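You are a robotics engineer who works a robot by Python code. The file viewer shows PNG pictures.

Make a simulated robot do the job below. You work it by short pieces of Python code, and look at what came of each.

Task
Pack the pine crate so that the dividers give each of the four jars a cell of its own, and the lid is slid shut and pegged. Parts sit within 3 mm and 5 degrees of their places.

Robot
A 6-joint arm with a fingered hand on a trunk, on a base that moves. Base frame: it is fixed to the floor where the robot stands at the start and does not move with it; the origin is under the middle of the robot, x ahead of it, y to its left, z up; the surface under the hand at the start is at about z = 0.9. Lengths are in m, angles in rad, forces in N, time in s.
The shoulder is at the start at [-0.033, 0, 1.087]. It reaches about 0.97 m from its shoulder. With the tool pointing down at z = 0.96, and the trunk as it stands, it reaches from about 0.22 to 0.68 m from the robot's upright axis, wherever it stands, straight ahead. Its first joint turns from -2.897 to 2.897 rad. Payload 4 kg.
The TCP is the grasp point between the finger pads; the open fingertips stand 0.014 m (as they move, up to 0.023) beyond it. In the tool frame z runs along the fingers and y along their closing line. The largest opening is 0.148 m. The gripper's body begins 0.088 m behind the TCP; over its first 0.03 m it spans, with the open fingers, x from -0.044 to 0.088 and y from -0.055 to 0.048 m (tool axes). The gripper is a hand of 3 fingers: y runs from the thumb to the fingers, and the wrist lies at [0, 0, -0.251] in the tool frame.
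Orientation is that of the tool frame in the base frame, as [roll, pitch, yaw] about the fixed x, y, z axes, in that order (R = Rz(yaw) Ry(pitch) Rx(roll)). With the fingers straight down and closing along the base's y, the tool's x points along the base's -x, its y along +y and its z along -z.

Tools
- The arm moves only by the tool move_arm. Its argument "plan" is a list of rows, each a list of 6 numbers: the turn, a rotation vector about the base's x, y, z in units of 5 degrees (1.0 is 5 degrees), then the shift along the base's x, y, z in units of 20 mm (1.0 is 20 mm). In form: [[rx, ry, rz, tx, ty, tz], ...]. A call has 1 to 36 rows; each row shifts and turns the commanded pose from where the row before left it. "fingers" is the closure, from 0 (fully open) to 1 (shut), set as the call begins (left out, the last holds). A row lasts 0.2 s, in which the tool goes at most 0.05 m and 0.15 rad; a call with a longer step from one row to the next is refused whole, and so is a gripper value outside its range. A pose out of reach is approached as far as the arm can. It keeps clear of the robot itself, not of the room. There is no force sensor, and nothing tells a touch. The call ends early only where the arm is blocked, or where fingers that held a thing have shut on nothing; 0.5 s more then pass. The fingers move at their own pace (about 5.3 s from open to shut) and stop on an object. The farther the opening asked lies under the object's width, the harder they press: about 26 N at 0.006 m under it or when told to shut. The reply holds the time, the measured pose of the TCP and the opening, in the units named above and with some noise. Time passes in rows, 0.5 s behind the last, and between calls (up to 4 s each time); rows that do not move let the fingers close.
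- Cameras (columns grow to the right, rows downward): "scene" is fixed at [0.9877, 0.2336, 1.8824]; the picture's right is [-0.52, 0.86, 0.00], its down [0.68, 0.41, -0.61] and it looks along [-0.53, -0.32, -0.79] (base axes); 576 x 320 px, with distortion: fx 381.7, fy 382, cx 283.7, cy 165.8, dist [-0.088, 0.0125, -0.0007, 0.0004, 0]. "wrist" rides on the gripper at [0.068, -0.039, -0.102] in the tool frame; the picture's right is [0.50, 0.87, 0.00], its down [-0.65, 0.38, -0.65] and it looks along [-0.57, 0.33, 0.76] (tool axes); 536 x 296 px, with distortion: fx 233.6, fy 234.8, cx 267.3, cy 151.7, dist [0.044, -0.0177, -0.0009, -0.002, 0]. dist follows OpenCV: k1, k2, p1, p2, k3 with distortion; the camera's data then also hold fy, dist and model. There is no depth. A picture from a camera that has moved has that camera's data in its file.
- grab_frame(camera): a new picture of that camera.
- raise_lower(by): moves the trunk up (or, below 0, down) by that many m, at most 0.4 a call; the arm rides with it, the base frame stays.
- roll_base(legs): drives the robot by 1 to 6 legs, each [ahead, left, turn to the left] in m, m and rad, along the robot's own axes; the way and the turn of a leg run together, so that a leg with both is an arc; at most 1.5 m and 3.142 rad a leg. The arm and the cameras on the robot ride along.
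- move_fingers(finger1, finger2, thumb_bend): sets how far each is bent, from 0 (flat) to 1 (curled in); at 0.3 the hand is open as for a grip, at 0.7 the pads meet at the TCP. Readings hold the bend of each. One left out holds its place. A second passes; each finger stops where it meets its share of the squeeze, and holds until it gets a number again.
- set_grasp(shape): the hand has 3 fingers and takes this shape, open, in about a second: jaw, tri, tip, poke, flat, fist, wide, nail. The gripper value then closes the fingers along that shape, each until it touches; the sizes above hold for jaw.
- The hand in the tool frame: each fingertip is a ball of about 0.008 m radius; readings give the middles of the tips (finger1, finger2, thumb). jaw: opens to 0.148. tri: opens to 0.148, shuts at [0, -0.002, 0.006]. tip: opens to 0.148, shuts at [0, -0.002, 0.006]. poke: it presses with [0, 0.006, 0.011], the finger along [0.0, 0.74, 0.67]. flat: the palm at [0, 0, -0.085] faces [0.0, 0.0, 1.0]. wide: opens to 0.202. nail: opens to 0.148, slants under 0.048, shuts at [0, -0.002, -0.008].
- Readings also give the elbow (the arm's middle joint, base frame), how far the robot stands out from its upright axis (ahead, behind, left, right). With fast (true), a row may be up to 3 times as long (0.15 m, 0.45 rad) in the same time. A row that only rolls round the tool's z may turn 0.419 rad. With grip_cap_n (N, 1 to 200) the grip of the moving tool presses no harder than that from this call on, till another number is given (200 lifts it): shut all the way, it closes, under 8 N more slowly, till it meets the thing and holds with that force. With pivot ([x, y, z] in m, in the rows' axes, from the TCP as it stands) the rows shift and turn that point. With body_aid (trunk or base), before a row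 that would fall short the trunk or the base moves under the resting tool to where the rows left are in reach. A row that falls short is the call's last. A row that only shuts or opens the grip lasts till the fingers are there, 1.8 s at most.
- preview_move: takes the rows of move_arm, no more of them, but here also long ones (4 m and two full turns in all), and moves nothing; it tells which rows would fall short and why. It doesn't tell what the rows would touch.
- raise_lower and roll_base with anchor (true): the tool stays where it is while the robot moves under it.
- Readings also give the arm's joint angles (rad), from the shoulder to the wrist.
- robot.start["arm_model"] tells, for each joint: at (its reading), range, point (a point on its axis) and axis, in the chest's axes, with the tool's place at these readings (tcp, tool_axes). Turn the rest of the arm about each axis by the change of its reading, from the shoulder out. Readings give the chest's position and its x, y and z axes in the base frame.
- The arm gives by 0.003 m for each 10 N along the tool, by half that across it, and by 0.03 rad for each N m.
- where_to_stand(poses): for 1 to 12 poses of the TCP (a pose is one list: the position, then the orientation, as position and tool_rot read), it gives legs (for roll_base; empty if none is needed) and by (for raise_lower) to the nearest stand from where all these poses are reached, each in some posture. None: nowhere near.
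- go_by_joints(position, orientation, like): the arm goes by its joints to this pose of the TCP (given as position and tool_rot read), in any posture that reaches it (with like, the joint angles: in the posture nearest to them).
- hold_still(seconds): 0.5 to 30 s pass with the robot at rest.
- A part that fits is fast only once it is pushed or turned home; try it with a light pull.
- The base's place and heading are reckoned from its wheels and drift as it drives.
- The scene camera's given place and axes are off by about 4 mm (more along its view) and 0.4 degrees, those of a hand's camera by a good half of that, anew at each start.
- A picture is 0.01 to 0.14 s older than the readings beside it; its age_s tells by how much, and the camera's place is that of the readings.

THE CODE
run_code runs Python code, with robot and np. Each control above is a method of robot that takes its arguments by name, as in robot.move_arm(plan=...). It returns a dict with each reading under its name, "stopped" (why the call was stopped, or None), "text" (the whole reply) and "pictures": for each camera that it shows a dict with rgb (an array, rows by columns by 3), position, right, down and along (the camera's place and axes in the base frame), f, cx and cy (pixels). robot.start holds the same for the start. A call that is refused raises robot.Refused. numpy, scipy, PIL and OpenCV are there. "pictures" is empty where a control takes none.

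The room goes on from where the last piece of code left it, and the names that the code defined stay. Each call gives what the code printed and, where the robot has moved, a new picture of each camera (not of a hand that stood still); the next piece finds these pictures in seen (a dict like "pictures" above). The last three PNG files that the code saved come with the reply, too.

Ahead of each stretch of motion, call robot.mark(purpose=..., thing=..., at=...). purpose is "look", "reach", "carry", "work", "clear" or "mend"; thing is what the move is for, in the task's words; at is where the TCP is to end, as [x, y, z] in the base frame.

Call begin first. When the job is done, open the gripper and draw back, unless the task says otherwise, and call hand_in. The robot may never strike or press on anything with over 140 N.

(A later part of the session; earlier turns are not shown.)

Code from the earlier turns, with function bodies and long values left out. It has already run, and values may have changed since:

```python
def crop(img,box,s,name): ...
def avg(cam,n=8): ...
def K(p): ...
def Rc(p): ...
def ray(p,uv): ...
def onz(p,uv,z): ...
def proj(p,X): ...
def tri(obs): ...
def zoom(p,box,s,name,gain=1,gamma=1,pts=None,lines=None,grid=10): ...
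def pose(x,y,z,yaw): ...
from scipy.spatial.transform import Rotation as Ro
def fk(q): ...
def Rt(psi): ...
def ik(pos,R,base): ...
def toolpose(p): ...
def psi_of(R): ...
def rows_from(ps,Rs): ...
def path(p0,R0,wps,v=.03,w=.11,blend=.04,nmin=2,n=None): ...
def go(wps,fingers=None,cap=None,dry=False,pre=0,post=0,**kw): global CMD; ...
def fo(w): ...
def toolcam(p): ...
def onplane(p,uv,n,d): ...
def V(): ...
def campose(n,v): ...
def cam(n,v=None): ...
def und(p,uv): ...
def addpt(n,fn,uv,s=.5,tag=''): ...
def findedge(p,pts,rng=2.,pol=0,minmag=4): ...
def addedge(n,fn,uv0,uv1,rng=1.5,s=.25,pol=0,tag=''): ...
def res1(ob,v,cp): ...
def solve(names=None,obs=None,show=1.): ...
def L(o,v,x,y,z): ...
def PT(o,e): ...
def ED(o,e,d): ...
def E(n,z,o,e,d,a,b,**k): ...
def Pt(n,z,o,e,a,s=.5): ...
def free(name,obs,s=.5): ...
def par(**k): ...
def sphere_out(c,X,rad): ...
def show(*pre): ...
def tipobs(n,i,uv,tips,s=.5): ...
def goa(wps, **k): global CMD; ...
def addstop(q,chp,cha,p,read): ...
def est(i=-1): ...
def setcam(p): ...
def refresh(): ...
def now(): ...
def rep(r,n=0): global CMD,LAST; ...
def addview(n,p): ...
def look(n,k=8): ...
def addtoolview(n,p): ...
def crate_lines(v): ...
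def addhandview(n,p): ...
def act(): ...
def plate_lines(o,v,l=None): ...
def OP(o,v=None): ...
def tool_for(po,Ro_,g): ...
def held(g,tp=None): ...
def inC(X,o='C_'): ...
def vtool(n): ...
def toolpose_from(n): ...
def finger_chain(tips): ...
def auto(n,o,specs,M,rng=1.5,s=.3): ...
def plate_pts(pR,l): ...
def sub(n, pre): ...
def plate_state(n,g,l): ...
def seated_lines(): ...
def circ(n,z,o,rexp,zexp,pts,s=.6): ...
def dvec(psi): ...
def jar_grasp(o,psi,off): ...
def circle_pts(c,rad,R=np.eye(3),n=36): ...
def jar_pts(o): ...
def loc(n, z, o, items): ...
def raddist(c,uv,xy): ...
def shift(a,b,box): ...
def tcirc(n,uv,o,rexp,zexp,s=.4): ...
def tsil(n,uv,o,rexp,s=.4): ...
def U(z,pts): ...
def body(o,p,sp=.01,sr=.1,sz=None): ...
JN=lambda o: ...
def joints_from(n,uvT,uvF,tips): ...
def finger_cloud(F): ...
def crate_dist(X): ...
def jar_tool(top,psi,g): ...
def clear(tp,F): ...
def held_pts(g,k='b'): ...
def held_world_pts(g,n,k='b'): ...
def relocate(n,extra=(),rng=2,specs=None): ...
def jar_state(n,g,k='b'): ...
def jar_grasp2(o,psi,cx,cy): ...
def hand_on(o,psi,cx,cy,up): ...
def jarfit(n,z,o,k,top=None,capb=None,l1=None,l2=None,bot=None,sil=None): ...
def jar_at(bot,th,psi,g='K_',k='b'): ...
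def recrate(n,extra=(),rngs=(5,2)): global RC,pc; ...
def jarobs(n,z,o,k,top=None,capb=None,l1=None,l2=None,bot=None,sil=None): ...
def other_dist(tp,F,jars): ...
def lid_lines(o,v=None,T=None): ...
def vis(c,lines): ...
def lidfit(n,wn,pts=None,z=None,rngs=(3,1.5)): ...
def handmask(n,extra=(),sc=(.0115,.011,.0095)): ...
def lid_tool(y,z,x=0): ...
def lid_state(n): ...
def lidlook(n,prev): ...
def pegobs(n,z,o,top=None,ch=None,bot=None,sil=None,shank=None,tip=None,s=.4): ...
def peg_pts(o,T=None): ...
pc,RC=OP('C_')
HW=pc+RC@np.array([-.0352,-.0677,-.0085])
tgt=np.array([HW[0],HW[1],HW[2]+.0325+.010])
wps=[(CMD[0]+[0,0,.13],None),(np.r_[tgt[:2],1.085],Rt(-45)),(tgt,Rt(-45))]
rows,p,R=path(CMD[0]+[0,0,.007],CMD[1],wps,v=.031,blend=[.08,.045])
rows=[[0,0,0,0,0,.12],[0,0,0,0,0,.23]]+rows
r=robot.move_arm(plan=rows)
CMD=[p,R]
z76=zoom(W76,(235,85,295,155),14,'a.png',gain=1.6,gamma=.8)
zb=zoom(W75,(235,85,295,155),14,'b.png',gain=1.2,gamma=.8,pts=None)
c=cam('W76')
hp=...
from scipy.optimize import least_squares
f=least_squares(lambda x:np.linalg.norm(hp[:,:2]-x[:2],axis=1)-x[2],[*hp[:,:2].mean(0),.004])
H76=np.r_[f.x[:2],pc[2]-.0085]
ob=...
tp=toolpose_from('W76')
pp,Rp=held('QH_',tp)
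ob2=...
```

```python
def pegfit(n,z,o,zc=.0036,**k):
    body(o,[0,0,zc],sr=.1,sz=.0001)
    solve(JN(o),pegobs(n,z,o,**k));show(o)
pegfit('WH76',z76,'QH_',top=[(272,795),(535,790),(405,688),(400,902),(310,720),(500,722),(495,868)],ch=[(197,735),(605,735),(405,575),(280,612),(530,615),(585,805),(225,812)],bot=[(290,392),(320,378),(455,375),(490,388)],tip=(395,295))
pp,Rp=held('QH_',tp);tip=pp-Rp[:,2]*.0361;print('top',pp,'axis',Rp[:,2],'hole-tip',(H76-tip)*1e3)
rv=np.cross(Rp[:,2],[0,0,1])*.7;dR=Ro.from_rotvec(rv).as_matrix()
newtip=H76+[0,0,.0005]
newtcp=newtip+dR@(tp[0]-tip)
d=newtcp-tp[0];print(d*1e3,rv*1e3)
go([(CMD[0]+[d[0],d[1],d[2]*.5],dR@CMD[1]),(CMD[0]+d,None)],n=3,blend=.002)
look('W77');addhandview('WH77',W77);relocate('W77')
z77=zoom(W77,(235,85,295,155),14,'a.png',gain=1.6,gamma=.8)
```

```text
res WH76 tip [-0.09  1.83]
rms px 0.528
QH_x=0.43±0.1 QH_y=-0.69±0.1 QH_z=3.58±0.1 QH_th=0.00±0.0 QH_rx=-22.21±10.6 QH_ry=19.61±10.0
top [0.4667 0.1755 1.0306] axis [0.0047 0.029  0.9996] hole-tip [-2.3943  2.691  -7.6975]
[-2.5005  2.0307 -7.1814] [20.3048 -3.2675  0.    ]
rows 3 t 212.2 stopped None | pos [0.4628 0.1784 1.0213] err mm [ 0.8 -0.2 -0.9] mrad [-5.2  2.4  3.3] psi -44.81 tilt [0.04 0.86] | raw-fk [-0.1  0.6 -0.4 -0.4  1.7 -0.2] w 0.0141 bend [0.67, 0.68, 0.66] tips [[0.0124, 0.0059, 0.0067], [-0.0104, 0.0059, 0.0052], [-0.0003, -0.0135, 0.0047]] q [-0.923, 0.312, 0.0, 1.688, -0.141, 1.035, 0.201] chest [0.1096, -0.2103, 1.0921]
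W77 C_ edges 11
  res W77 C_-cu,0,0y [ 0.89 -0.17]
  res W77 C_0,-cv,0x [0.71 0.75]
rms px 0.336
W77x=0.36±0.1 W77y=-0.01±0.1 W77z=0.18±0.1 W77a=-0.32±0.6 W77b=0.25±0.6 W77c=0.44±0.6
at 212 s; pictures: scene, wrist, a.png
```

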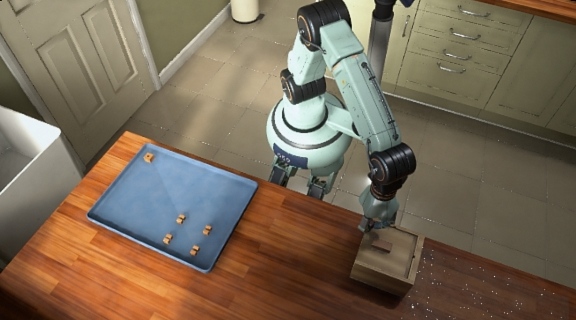

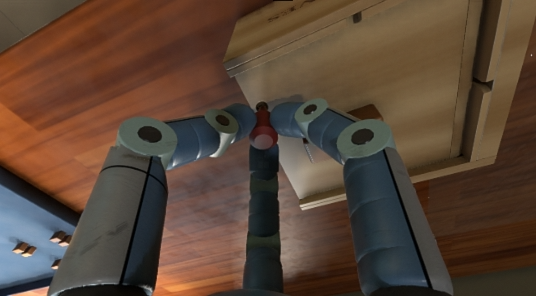

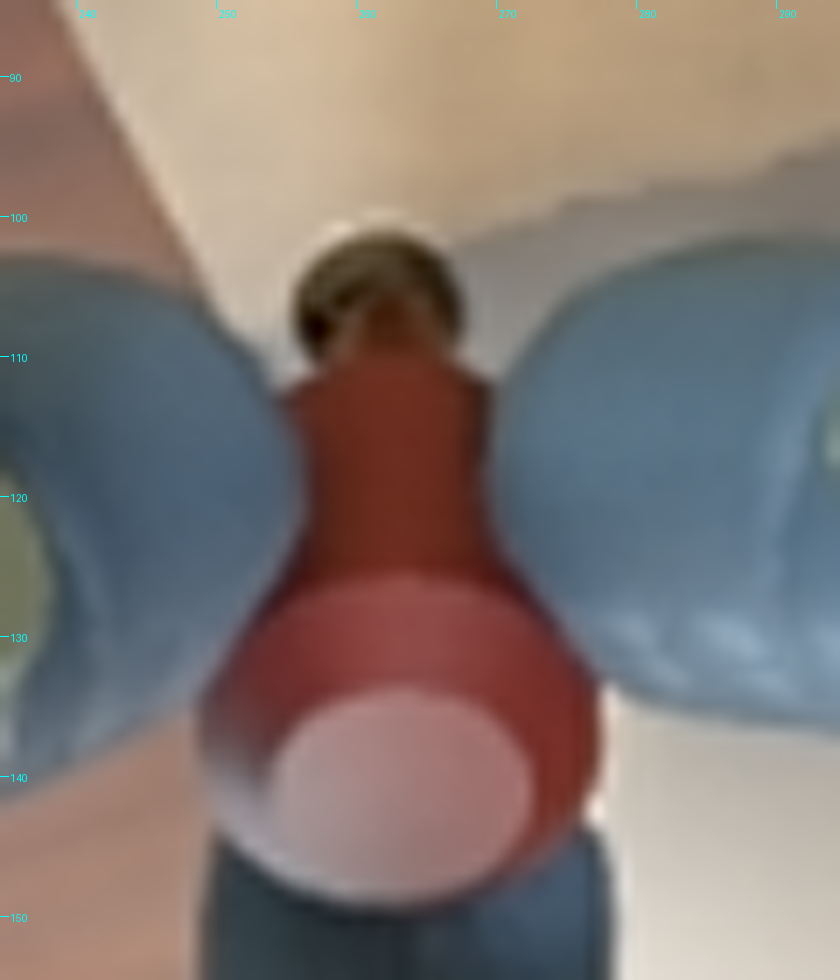

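```python
c=cam('W77');H77=onz(c,z77(378,310),pc[2]-.0085)
tp=toolpose_from('W77');pp,Rp=held('QH_',tp);tip=pp-Rp[:,2]*.0361;print('axis',Rp[:,2],'H77-H76',(H77-H76)*1e3,'hole-tip',(H77-tip)*1e3)
dd=(H77-tip);dd[:2]*=.8;dz=dd[2]-.0171
print(dd,dz)
robot.mark(purpose="work",thing="peg",at=[float(CMD[0][0]),float(CMD[0][1]),1.002])
go([(CMD[0]+[dd[0],dd[1],-.004],None),(CMD[0]+[dd[0],dd[1],dz],None)],n=6,blend=.002)
look('W78');addhandview('WH78',W78);relocate('W78')
z78=zoom(W78,(235,85,295,155),14,'a.png',gain=1.6,gamma=.8)
tp=toolpose_from('W78');print(tp[0]);pp,Rp=held('QH_',tp);print('peg top in crate',inC(pp)*1e3)
```

```text
axis [-0.0031  0.0141  0.9999] H77-H76 [0.078  0.0046 0.    ] hole-tip [ 0.2772 -0.8557 -1.8228]
[ 0.0002 -0.0007 -0.0018] -0.018922807062985655
rows 6 t 213.7 stopped None | pos [0.4633 0.1772 1.0029] err mm [ 1.1 -0.7 -0.3] mrad [-6.5  2.7  4.1] psi -44.77 tilt [0.03 0.79] | raw-fk [-0.4  1.2  0.2  2.7  1.3 -0.5] w 0.0143 bend [0.68, 0.68, 0.66] tips [[0.0105, 0.006, 0.0053], [-0.0117, 0.0059, 0.0053], [-0.0003, -0.0135, 0.0047]] q [-0.916, 0.332, 0.0, 1.714, -0.145, 0.99, 0.201] chest [0.1096, -0.2103, 1.0921]
W78 C_ edges 11
rms px 0.205
W78x=0.69±0.1 W78y=-0.01±0.1 W78z=0.33±0.1 W78a=-0.41±0.6 W78b=0.57±0.6 W78c=0.71±0.6
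[0.4637 0.1779 1.0027]
peg top in crate [-35.2278 -67.8936  10.9449]
at 214 s; pictures: scene, wrist, a.png
```

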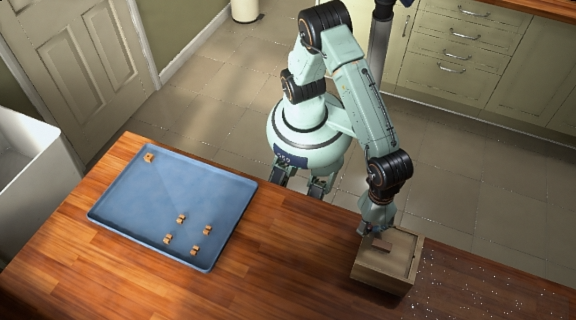

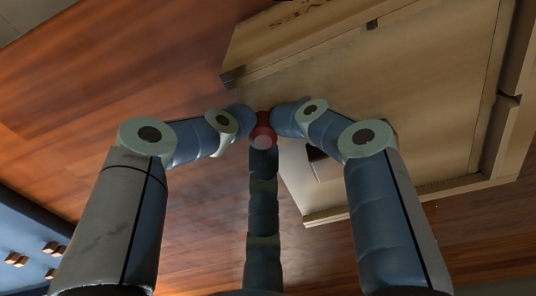

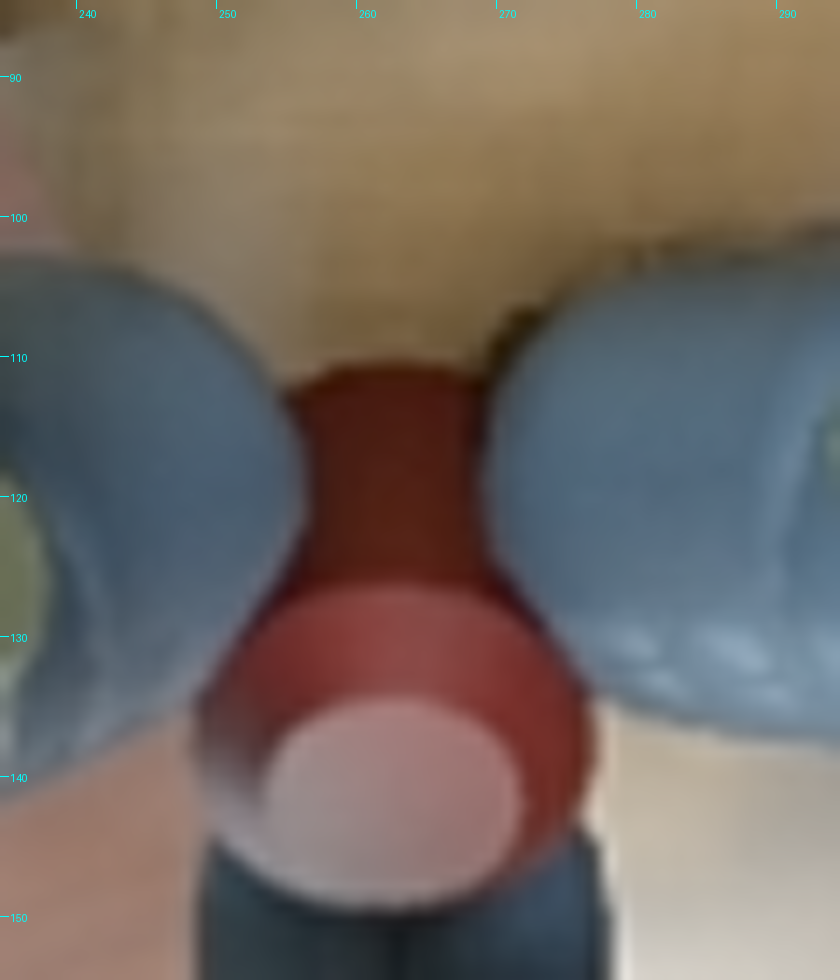

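```python
go([(CMD[0]+[0,0,-.0035],None)],n=3,cap=14)
look('W79');addhandview('WH79',W79);relocate('W79')
z79=zoom(W79,(235,85,295,155),14,'a.png',gain=1.6,gamma=.8)
tp=toolpose_from('W79');print(tp[0]);pp,Rp=held('QH_',tp);print('peg top in crate (if not slipped)',inC(pp)*1e3)
print('peg shift in picture',shift(W78,W79,(250,124,276,150)))
S79=avg('scene',8);zoom(S79,(340,195,440,305),9,'b.png',gain=1.3,gamma=.8)
```

```text
rows 3 t 214.3 stopped None | pos [0.4632 0.1776 1.0017] err mm [ 1.  -0.3  2. ] mrad [-3.6  1.1  3.5] psi -44.8 tilt [0.12 0.96] | raw-fk [-0.2  0.8 -0.3  1.1  1.7  0.4] w 0.0147 bend [0.68, 0.68, 0.66] tips [[0.0105, 0.006, 0.0053], [-0.0113, 0.0056, 0.0046], [-0.0002, -0.0126, 0.0045]] q [-0.916, 0.333, 0.0, 1.717, -0.145, 0.983, 0.202] chest [0.1094, -0.2105, 1.0921]
W79 C_ edges 11
rms px 0.176
W79x=0.23±0.1 W79y=-0.13±0.1 W79z=0.59±0.1 W79a=-0.35±0.6 W79b=0.05±0.6 W79c=0.16±0.6
[0.4635 0.1778 1.0012]
peg top in crate (if not slipped) [-35.4551 -68.0144   9.4515]
peg shift in picture [0.5158 0.7602]
at 214 s; pictures: scene, wrist, a.png, b.png
```

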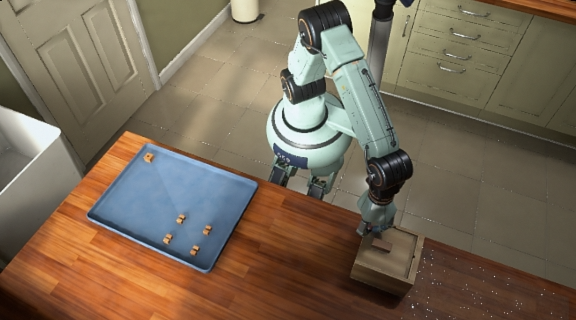

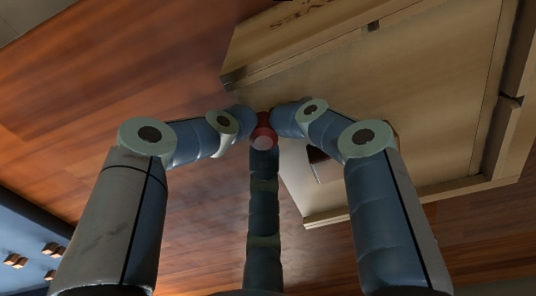

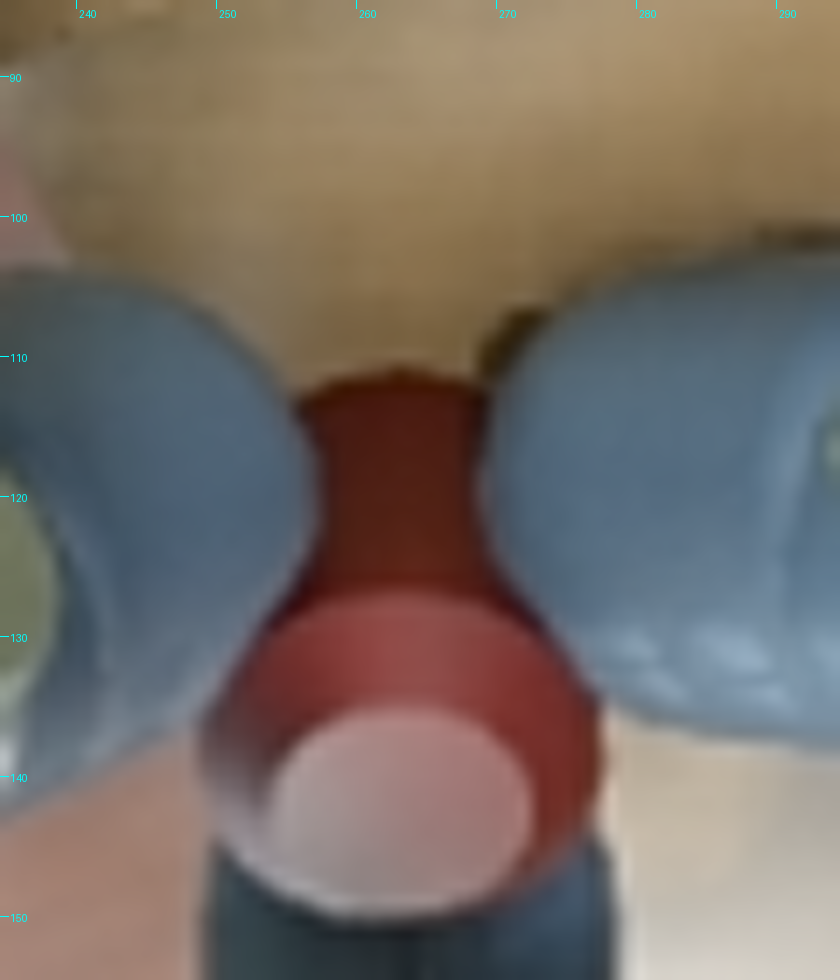

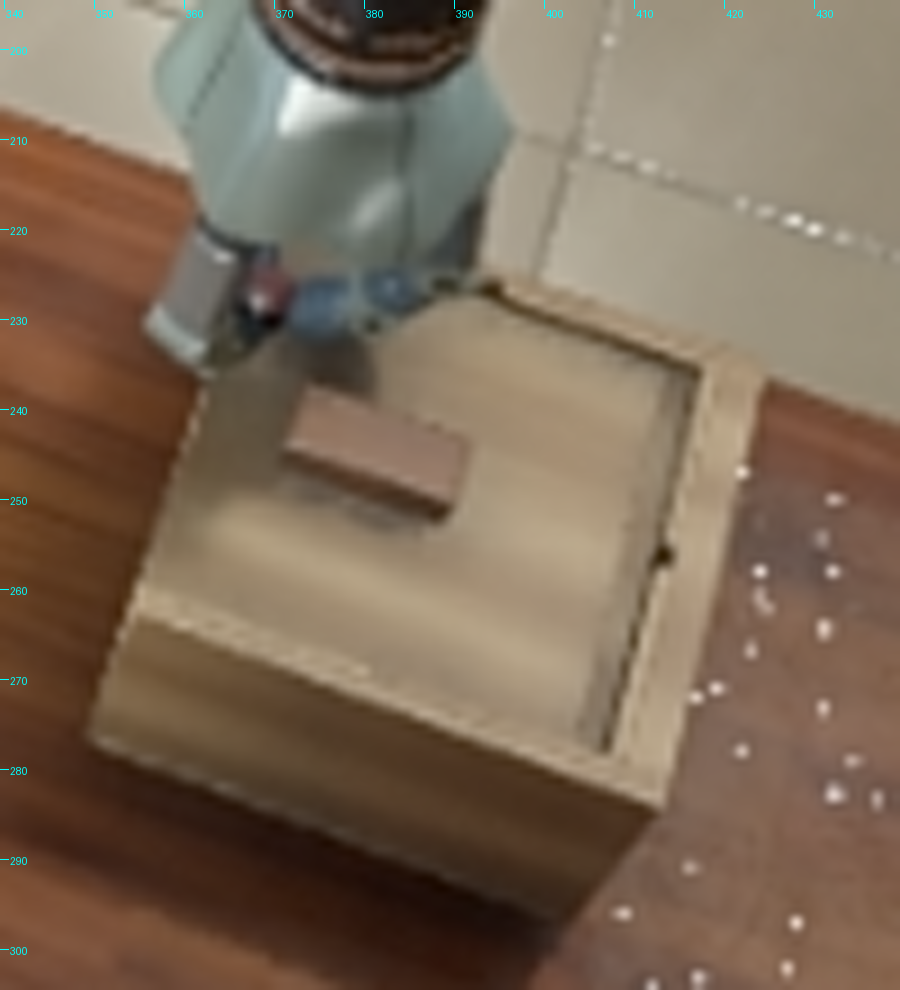

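```python
body('QS_',H76+[0,0,.019],sp=.0003,sr=.01,sz=.01)
ob=pegobs('W79',z79,'QS_',top=[(272,815),(534,810),(403,706),(400,920),(310,740),(498,742),(495,886)],ch=[(197,752),(605,752),(403,590),(280,626),(530,630),(585,820),(222,826)],bot=[(300,402),(340,381),(403,369),(450,376),(485,388)])
solve(JN('QS_'),ob);show('QS_');print('peg top in crate',inC(OP('QS_')[0])*1e3,' gap head-lid mm',(inC(OP('QS_')[0])[2]-.019+.0085)*1e3)
body('QT_',H76+[0,0,.019],sp=.0003,sr=.01,sz=.01)
ob=pegobs('W78',z78,'QT_',top=[(262,803),(523,800),(393,695),(390,908),(300,729),(487,731),(485,875)],ch=[(191,745),(598,745),(395,583),(272,619),(522,622),(578,812),(216,818)],bot=[(290,388),(335,370),(395,358),(445,366),(480,378)])
solve(JN('QT_'),ob);show('QT_');print('peg top in crate',inC(OP('QT_')[0])*1e3)
zoom(W79,(180,40,380,200),5,'a.png',gain=1.6,gamma=.8,grid=20)
```

```text
rms px 0.363
QS_x=464.39±0.3 QS_y=177.44±0.1 QS_z=1005.62±0.4 QS_th=0.00±0.0 QS_rx=2.63±8.9 QS_ry=-1.57±7.4
peg top in crate [-35.4003 -68.1031  10.2927]  gap head-lid mm -0.2073340829292121
rms px 0.327
QT_x=464.36±0.3 QT_y=177.35±0.1 QT_z=1006.69±0.4 QT_th=0.00±0.0 QT_rx=2.86±8.8 QT_ry=3.50±7.3
peg top in crate [-35.4502 -68.1926  11.3567]
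at 214 s; pictures: a.png
```

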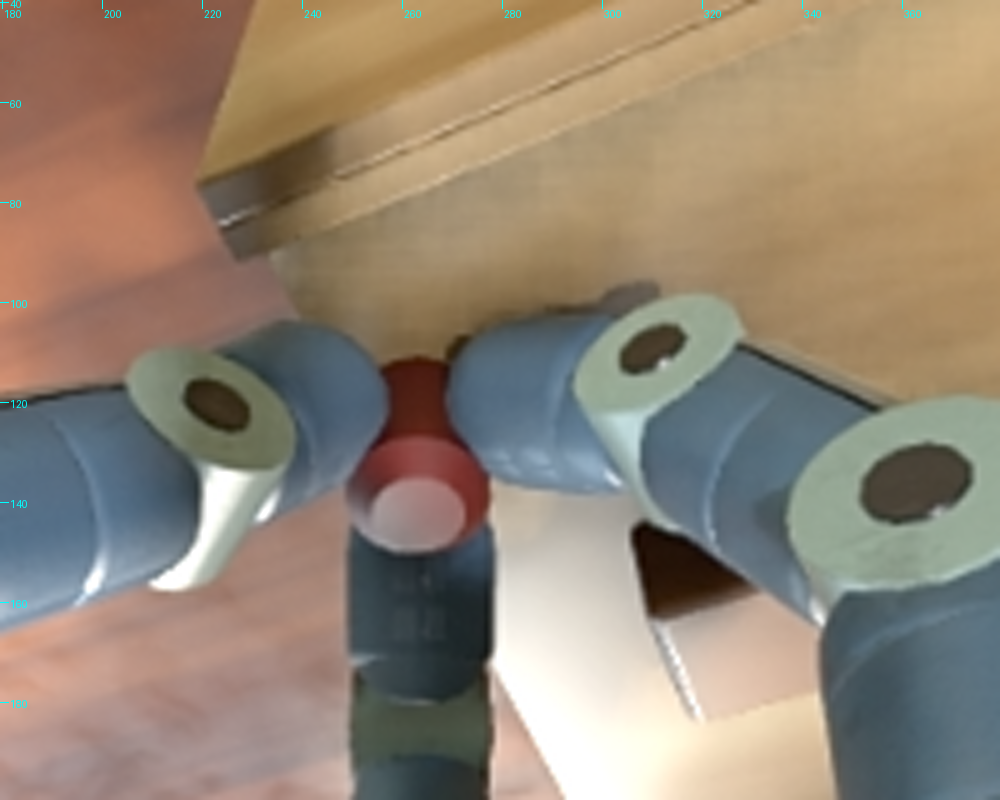

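```python
go([(CMD[0]+[0,0,-.003],None)],n=2,cap=18)
look('W80');relocate('W80');tp80=toolpose_from('W80');print('tool z',tp80[0],'peg shift',shift(W79,W80,(250,124,276,150)),'wall shift',shift(W79,W80,(215,55,275,95)))
go([(CMD[0]+[0,0,.007],None)],n=3)
look('W81');relocate('W81');tp81=toolpose_from('W81');print('tool z',tp81[0],'peg shift',shift(W79,W81,(250,124,276,150)),'wall shift',shift(W79,W81,(215,55,275,95)))
def pegz(n,sh):
    c0=cam('W79');P=OP('QS_')[0];uv=np.array(proj(c0,[P])).reshape(2)+sh;c=cam(n)
    zs=np.linspace(P[2]-.005,P[2]+.008,261);d=[np.linalg.norm(onz(c,uv,z)[:2]-P[:2]) for z in zs];return (zs[np.argmin(d)]-P[2])*1e3,min(d)*1e3
for n in('W80','W81'):print(n,'peg rise mm',pegz(n,shift(W79,globals()[n],(250,124,276,150))))
zoom(W80,(235,85,295,155),10,'a.png',gain=1.6,gamma=.8);zoom(W81,(235,85,295,155),10,'b.png',gain=1.6,gamma=.8)
```

```text
rows 2 t 215.0 stopped None | pos [0.462  0.1774 1.0007] err mm [-0.2 -0.5  4. ] mrad [-0.7  1.4  2.6] psi -44.85 tilt [0.11 1.13] | raw-fk [ 1.5  0.6 -0.2  1.5  1.1 -1. ] w 0.0155 bend [0.68, 0.68, 0.66] tips [[0.0105, 0.006, 0.0053], [-0.0113, 0.0056, 0.0046], [-0.0006, -0.0127, 0.0046]] q [-0.915, 0.333, 0.0, 1.719, -0.143, 0.979, 0.201] chest [0.108, -0.2109, 1.0915]
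no edge W80 C_-cu,0,0y
no edge W80 C_-ciu,0,0y
no edge W80 C_-ciu,0,0y
W80 C_ edges 11
rms px 0.299
W80x=0.42±0.2 W80y=0.80±0.2 W80z=0.47±0.2 W80a=-1.62±0.6 W80b=0.21±0.6 W80c=0.65±0.6
tool z [0.4631 0.1776 1.001 ] peg shift [0.2069 0.234 ] wall shift [-0.4461  0.2707]
rows 3 t 216.0 stopped None | pos [0.463  0.1784 1.0034] err mm [ 0.9  0.5 -0.3] mrad [-0.7  0.9  3.8] psi -44.78 tilt [0.13 1.12] | raw-fk [ 0.1 -0.4 -0.4 -0.3  1.6 -2.6] w 0.0154 bend [0.68, 0.68, 0.66] tips [[0.0105, 0.006, 0.0053], [-0.0113, 0.0056, 0.0046], [-0.0006, -0.0127, 0.0046]] q [-0.915, 0.328, 0.0, 1.719, -0.143, 0.983, 0.199] chest [0.1091, -0.209, 1.0921]
no edge W81 C_0,cvp,0x
no edge W81 C_0,cvp,0x
W81 C_ edges 11
rms px 0.283
W81x=-0.39±0.1 W81y=0.20±0.1 W81z=0.65±0.1 W81a=0.73±0.6 W81b=-0.37±0.6 W81c=-0.33±0.6
tool z [0.4634 0.1779 1.003 ] peg shift [0.2364 0.0699] wall shift [-0.1931 -1.1497]
W80 peg rise mm (np.float64(-0.4499999999998394), np.float64(0.22599640073816665))
W81 peg rise mm (np.float64(1.7000000000000348), np.float64(0.17717948928775015))
at 216 s; pictures: scene, wrist, a.png, b.png
```

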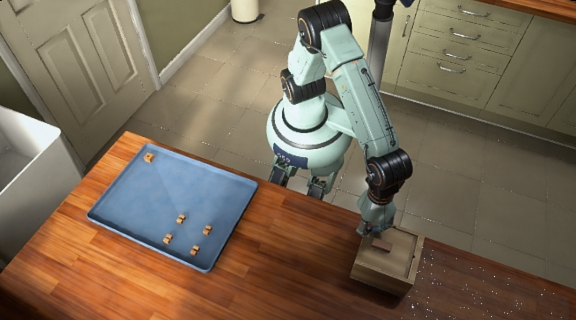

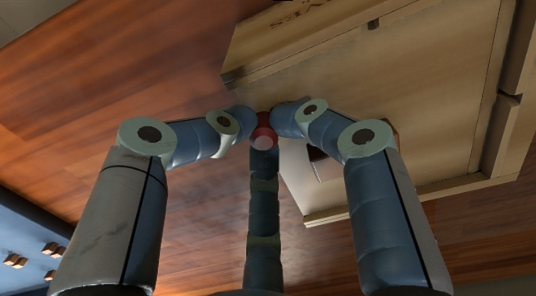

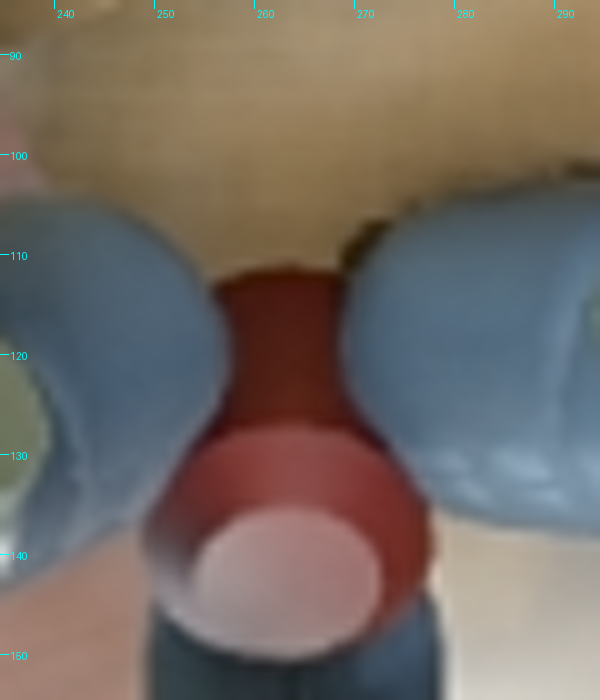

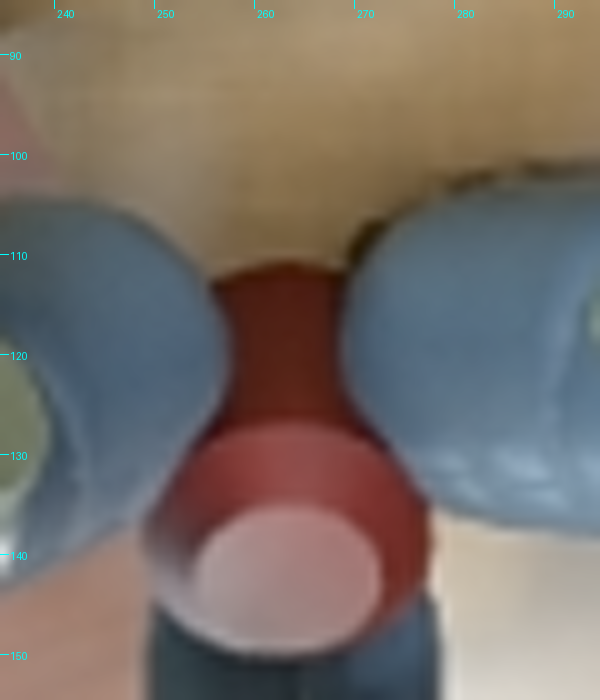

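```python
print(CMD[0])
go([(CMD[0]+[0,0,.019],None)],n=4,cap=26)
look('W82');addhandview('WH82',W82);relocate('W82')
z82=zoom(W82,(235,85,295,155),14,'a.png',gain=1.6,gamma=.8)
print('peg shift vs W77',shift(W77,W82,(250,124,276,150)))
tp=toolpose_from('W82');pp,Rp=held('QH_',tp);tip=pp-Rp[:,2]*.0361;print('hole-tip',(H77-tip)*1e3)
```

```text
[0.4622 0.1779 1.0037]
rows 4 t 217.1 stopped None | pos [0.4633 0.1786 1.0216] err mm [ 1.1  0.7 -1.1] mrad [ 0.8 -0.4  3.8] psi -44.78 tilt [0.21 1.21] | raw-fk [ 0.5 -1.3 -1.4 -1.6  3.5 -0.7] w 0.0152 bend [0.68, 0.68, 0.66] tips [[0.0105, 0.006, 0.0053], [-0.0113, 0.0056, 0.0046], [-0.0006, -0.0127, 0.0046]] q [-0.92, 0.307, 0.0, 1.695, -0.14, 1.026, 0.197] chest [0.1091, -0.209, 1.0921]
no edge W82 C_0,cv,0x
no edge W82 C_0,cvp,0x
no edge W82 C_0,cvp,0x
W82 C_ edges 11
  res W82 C_-cu,0,0y [ 0.74 -0.17]
  res W82 C_-ciu,0,0y [-0.82  0.21]
rms px 0.335
W82x=-0.28±0.2 W82y=-0.10±0.1 W82z=0.59±0.2 W82a=0.47±0.6 W82b=-0.58±0.7 W82c=-0.25±0.6
peg shift vs W77 [0.4961 1.5044]
hole-tip [-0.2318 -0.4972 -1.6797]
at 217 s; pictures: scene, wrist, a.png
```

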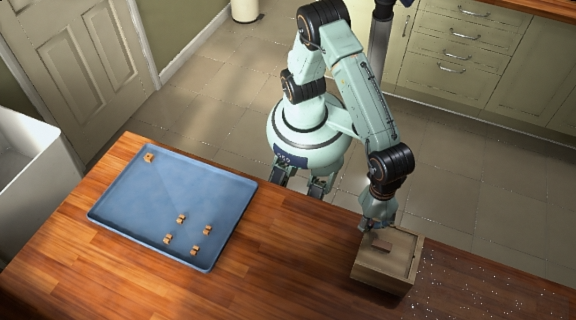

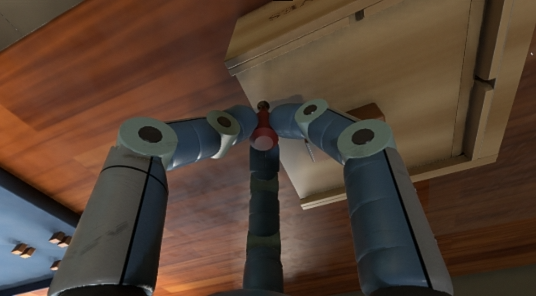

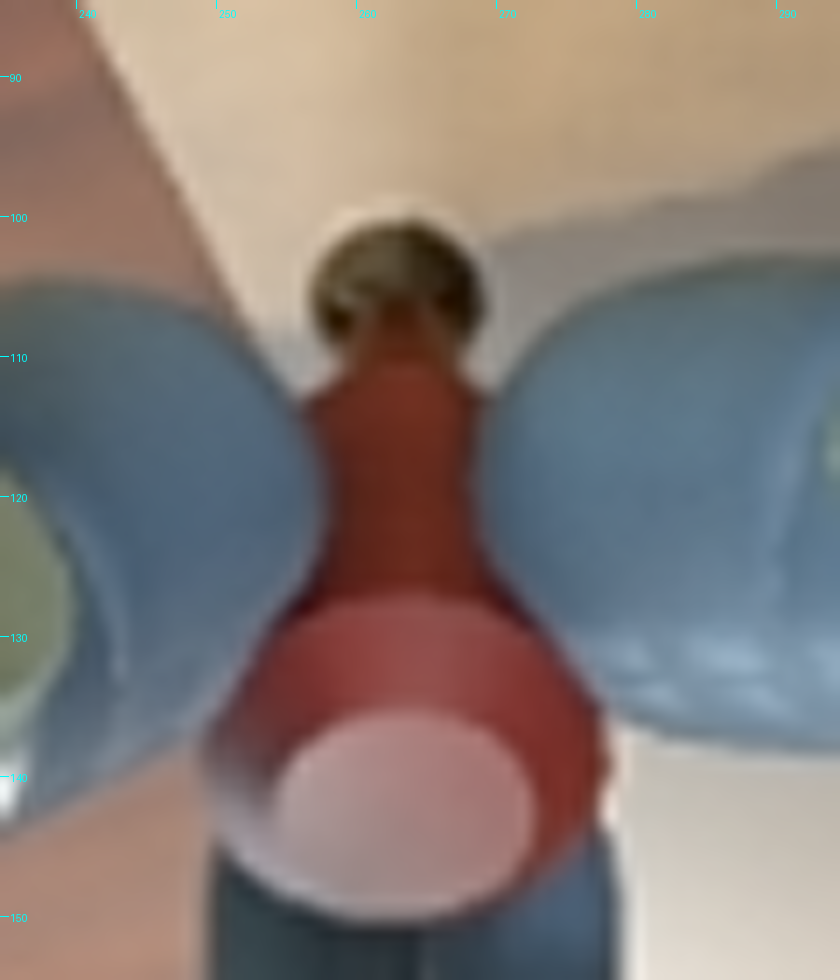

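```python
dz=[-.002,-.004,-.005,-.005,-.004,-.003,-.003,-.003,-.002,0]
rows=[[0,0,0,0,0,d/.02] for d in dz]
r=robot.move_arm(plan=rows);CMD=[CMD[0]+[0,0,sum(dz)],CMD[1]];rep(r,len(rows));print(CMD[0])
look('W83');relocate('W83');tp83=toolpose_from('W83');sh=shift(W79,W83,(250,124,276,150));print('tool',tp83[0],'peg shift',sh,'rise',pegz('W83',sh))
z83=zoom(W83,(235,85,295,155),12,'a.png',gain=1.6,gamma=.8)
```

```text
rows 10 t 219.2 stopped None | pos [0.463  0.1779 1.0007] err mm [0.8 0.  9. ] mrad [ 4.8 -2.1  2.8] psi -44.84 tilt [0.3  1.44] | raw-fk [-0.5 -0.9 -1.2 -0.5  2.2 -0.3] w 0.0157 bend [0.68, 0.69, 0.66] tips [[0.0105, 0.006, 0.0053], [-0.0113, 0.0072, 0.0039], [-0.0005, -0.0118, 0.0043]] q [-0.915, 0.332, 0.0, 1.723, -0.143, 0.97, 0.201] chest [0.1087, -0.2108, 1.0919]
[0.4622 0.1779 0.9917]
W83 C_ edges 11
rms px 0.177
W83x=-0.13±0.1 W83y=-0.06±0.1 W83z=0.50±0.1 W83a=-0.55±0.6 W83b=-0.15±0.6 W83c=0.03±0.6
tool [0.4633 0.1777 1.0003] peg shift [0.6382 1.1259] rise (np.float64(-0.19999999999997797), np.float64(0.1587798679180215))
at 219 s; pictures: scene, wrist, a.png
```

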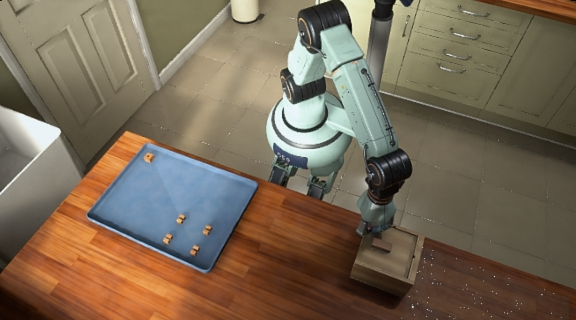

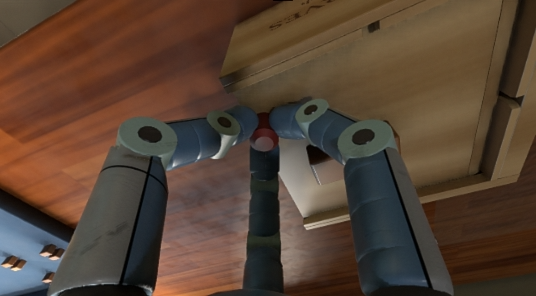

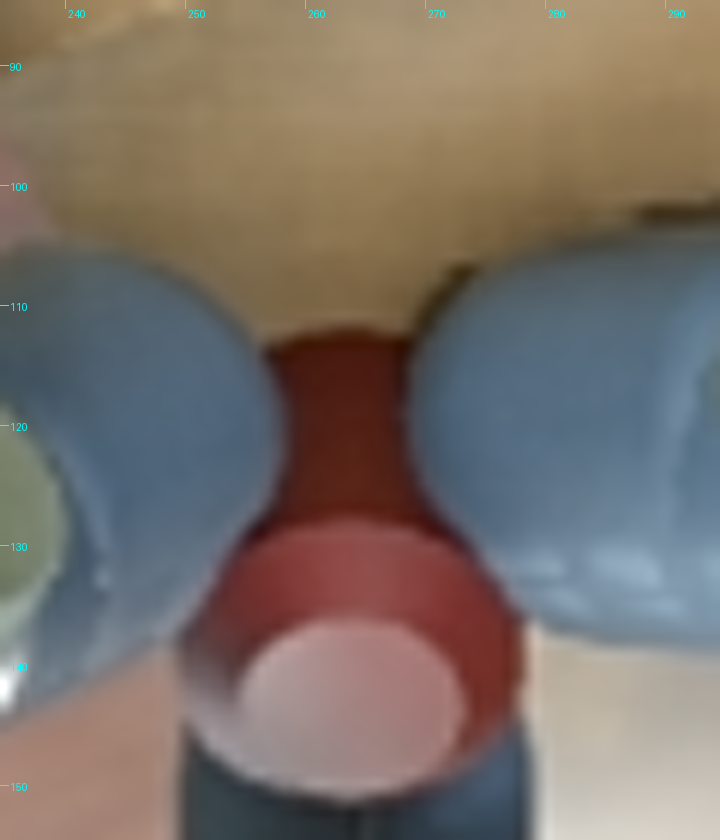

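```python
go([(np.r_[CMD[0][:2],1.0023],None)],n=3)
look('W84');relocate('W84');tp84=toolpose_from('W84');sh=shift(W79,W84,(250,124,276,150));print('tool',tp84[0],'peg shift',sh,'rise',pegz('W84',sh))
z84=zoom(W84,(235,85,295,155),12,'a.png',gain=1.6,gamma=.8)
```

```text
rows 3 t 220.0 stopped None | pos [0.4626 0.1775 1.001 ] err mm [ 0.4 -0.4 -1.3] mrad [-0.6  1.4  2.3] psi -44.87 tilt [0.1  1.13] | raw-fk [ 0.3 -0.1 -0.7 -0.2  0.2 -0. ] w 0.0155 bend [0.68, 0.68, 0.66] tips [[0.0105, 0.006, 0.0053], [-0.0113, 0.0072, 0.0039], [-0.0005, -0.0118, 0.0043]] q [-0.915, 0.33, 0.0, 1.721, -0.143, 0.979, 0.201] chest [0.1088, -0.2099, 1.0914]
W84 C_ edges 11
rms px 0.222
W84x=0.45±0.1 W84y=0.14±0.1 W84z=0.56±0.1 W84a=-0.70±0.6 W84b=0.40±0.6 W84c=0.07±0.6
tool [0.4632 0.1778 1.0007] peg shift [0.3961 0.7762] rise (np.float64(-0.19999999999997797), np.float64(0.14211419374650835))
at 220 s; pictures: scene, wrist, a.png
```

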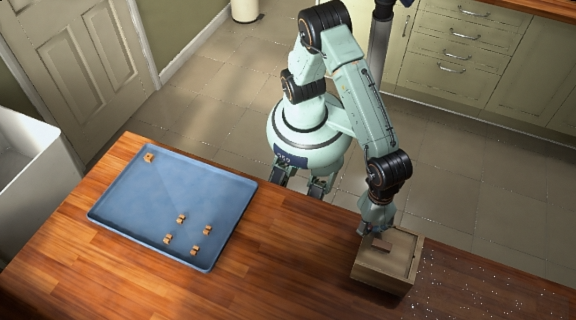

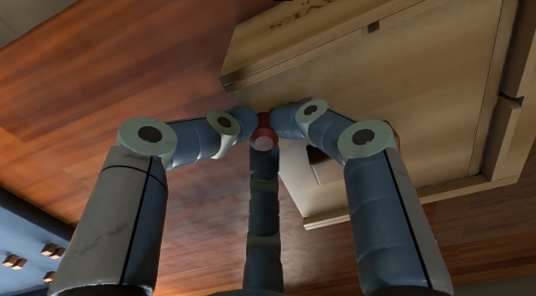

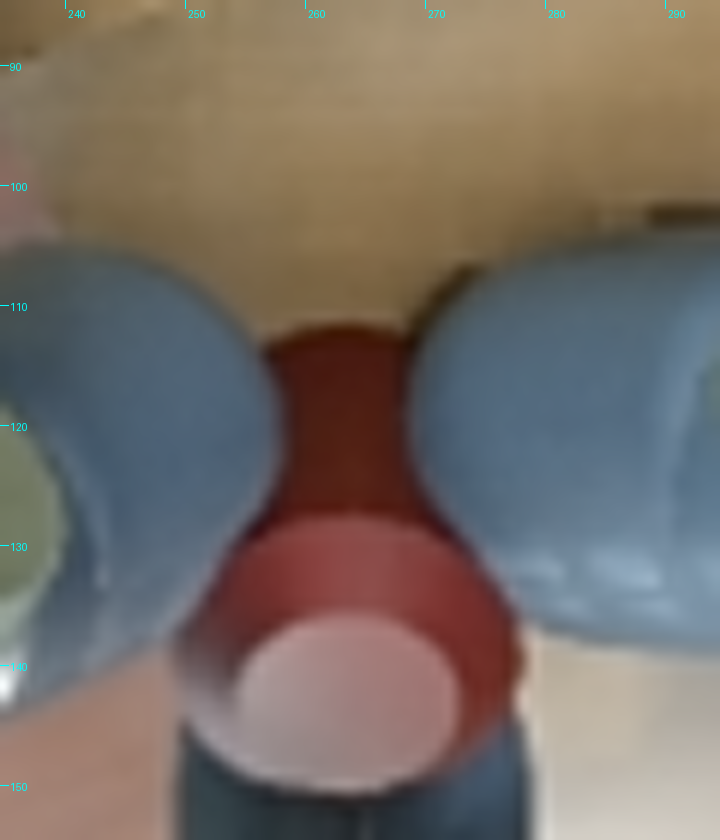

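```python
endp=np.array([0.455,0.10,1.16])
robot.mark(purpose="clear",thing="peg",at=[float(x) for x in endp])
r=robot.move_arm(plan=[[0]*6],fingers=fo(.023));rep(r,1)
look('W85');relocate('W85');sh=shift(W79,W85,(252,128,274,150));print('peg shift',sh,'rise',pegz('W85',sh))
z85=zoom(W85,(225,85,305,165),12,'a.png',gain=1.6,gamma=.8)
```

```text
rows 1 t 221.0 stopped None | pos [0.4629 0.1777 1.0014] err mm [ 0.7 -0.1 -0.9] mrad [1.  0.2 2.3] psi -44.87 tilt [0.17 1.22] | raw-fk [ 0.  -0.3  0.5 -1.4  0.9 -0.2] w 0.0219 bend [0.67, 0.67, 0.64] tips [[0.0128, 0.008, 0.0056], [-0.0128, 0.0077, 0.0051], [0.0006, -0.0158, 0.0036]] q [-0.915, 0.33, 0.0, 1.721, -0.143, 0.977, 0.201] chest [0.1088, -0.21, 1.0916]
W85 C_ edges 11
rms px 0.174
W85x=0.10±0.1 W85y=0.00±0.1 W85z=0.48±0.1 W85a=-0.51±0.6 W85b=0.10±0.6 W85c=-0.19±0.6
peg shift [-0.9749  0.0917] rise (np.float64(-0.4499999999998394), np.float64(0.6376150817783537))
at 221 s; pictures: scene, wrist, a.png
```

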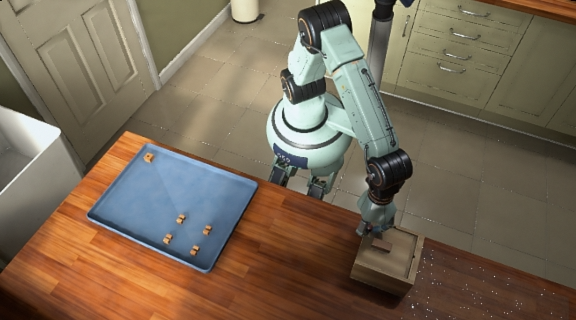

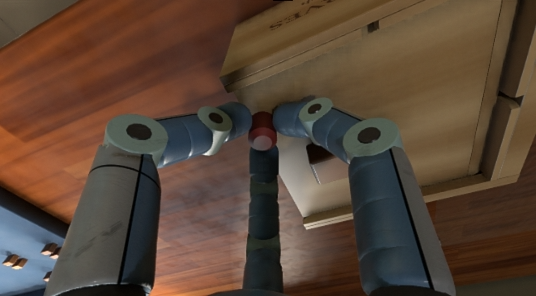

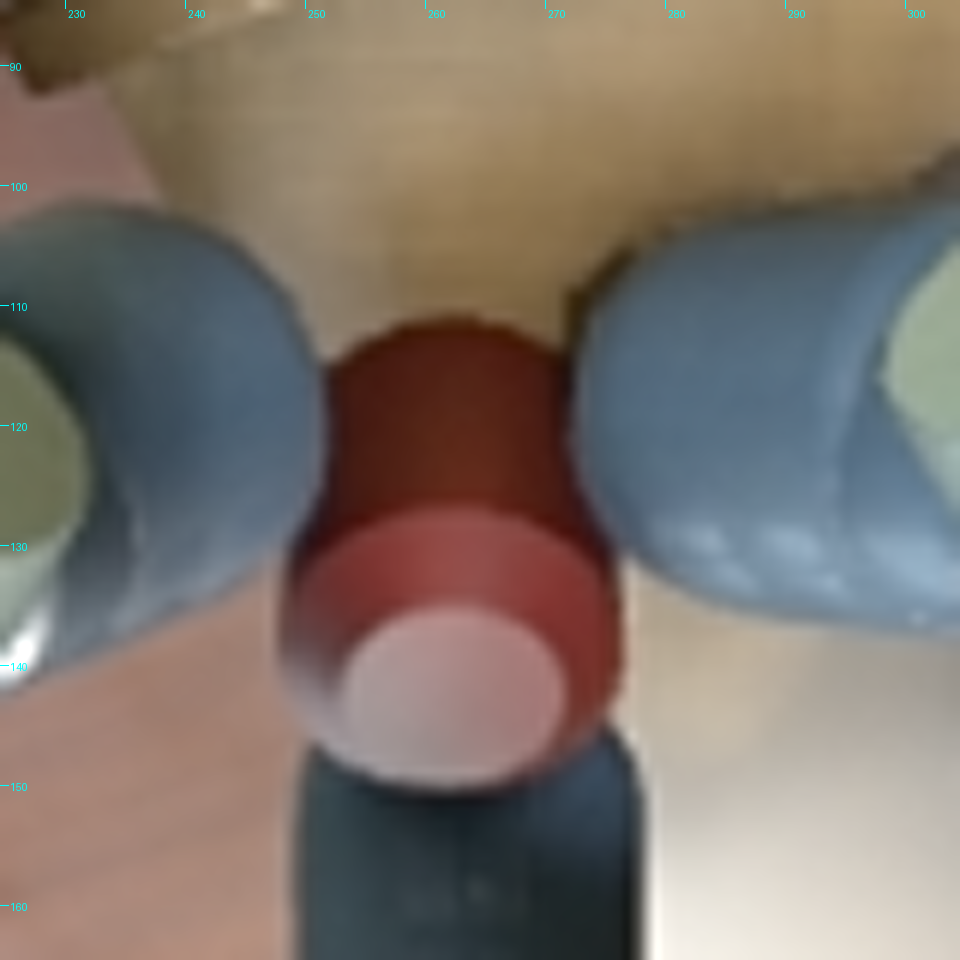

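```python
endp=np.array([0.405,0.14,1.15])
robot.mark(purpose="clear",thing="peg",at=[float(x) for x in endp])
p0=CMD[0]+[0,0,.0045]
rows,p,R=path(p0,CMD[1],[(p0+[0,0,.085],None),(endp,Rt(-45))],v=.025,blend=.045)
rows=[[0,0,0,0,0,.05],[0,0,0,0,0,.175]]+rows+[[0]*6]
r=robot.move_arm(plan=rows,fingers=0.0);CMD=[p,R];rep(r,len(rows))
look('W86')
zoom(W86,(0,0,536,296),2,'a.png',grid=50,gain=1.2)
S86=avg('scene',10);zoom(S86,(340,200,440,305),9,'b.png',gain=1.2,gamma=.85)
q=np.array(proj(cam('W86'),[OP('QS_')[0]])).reshape(2).astype(int);print(q)
z86=zoom(W86,(q[0]-35,q[1]-40,q[0]+35,q[1]+25),14,'c.png',gain=1.4,gamma=.8)
```

```text
rows 13 t 225.0 stopped None | pos [0.4061 0.1395 1.148 ] err mm [ 1.1 -0.5 -2. ] mrad [-2.3  1.4  3.1] psi -44.82 tilt [-0.08 -0.13] | raw-fk [-0.2  1.2 -0.6  1.9  0.3 -0.1] w 0.1476 bend [0.3, 0.3, 0.3] tips [[0.0702, 0.041, 0.0057], [-0.0709, 0.0411, 0.0062], [0.0002, -0.0823, 0.0062]] q [-1.019, 0.066, 0.0, 1.67, -0.143, 1.325, 0.262] chest [0.1088, -0.2098, 1.0916]
[311  92]
at 225 s; pictures: scene, wrist, a.png, b.png, c.png
```

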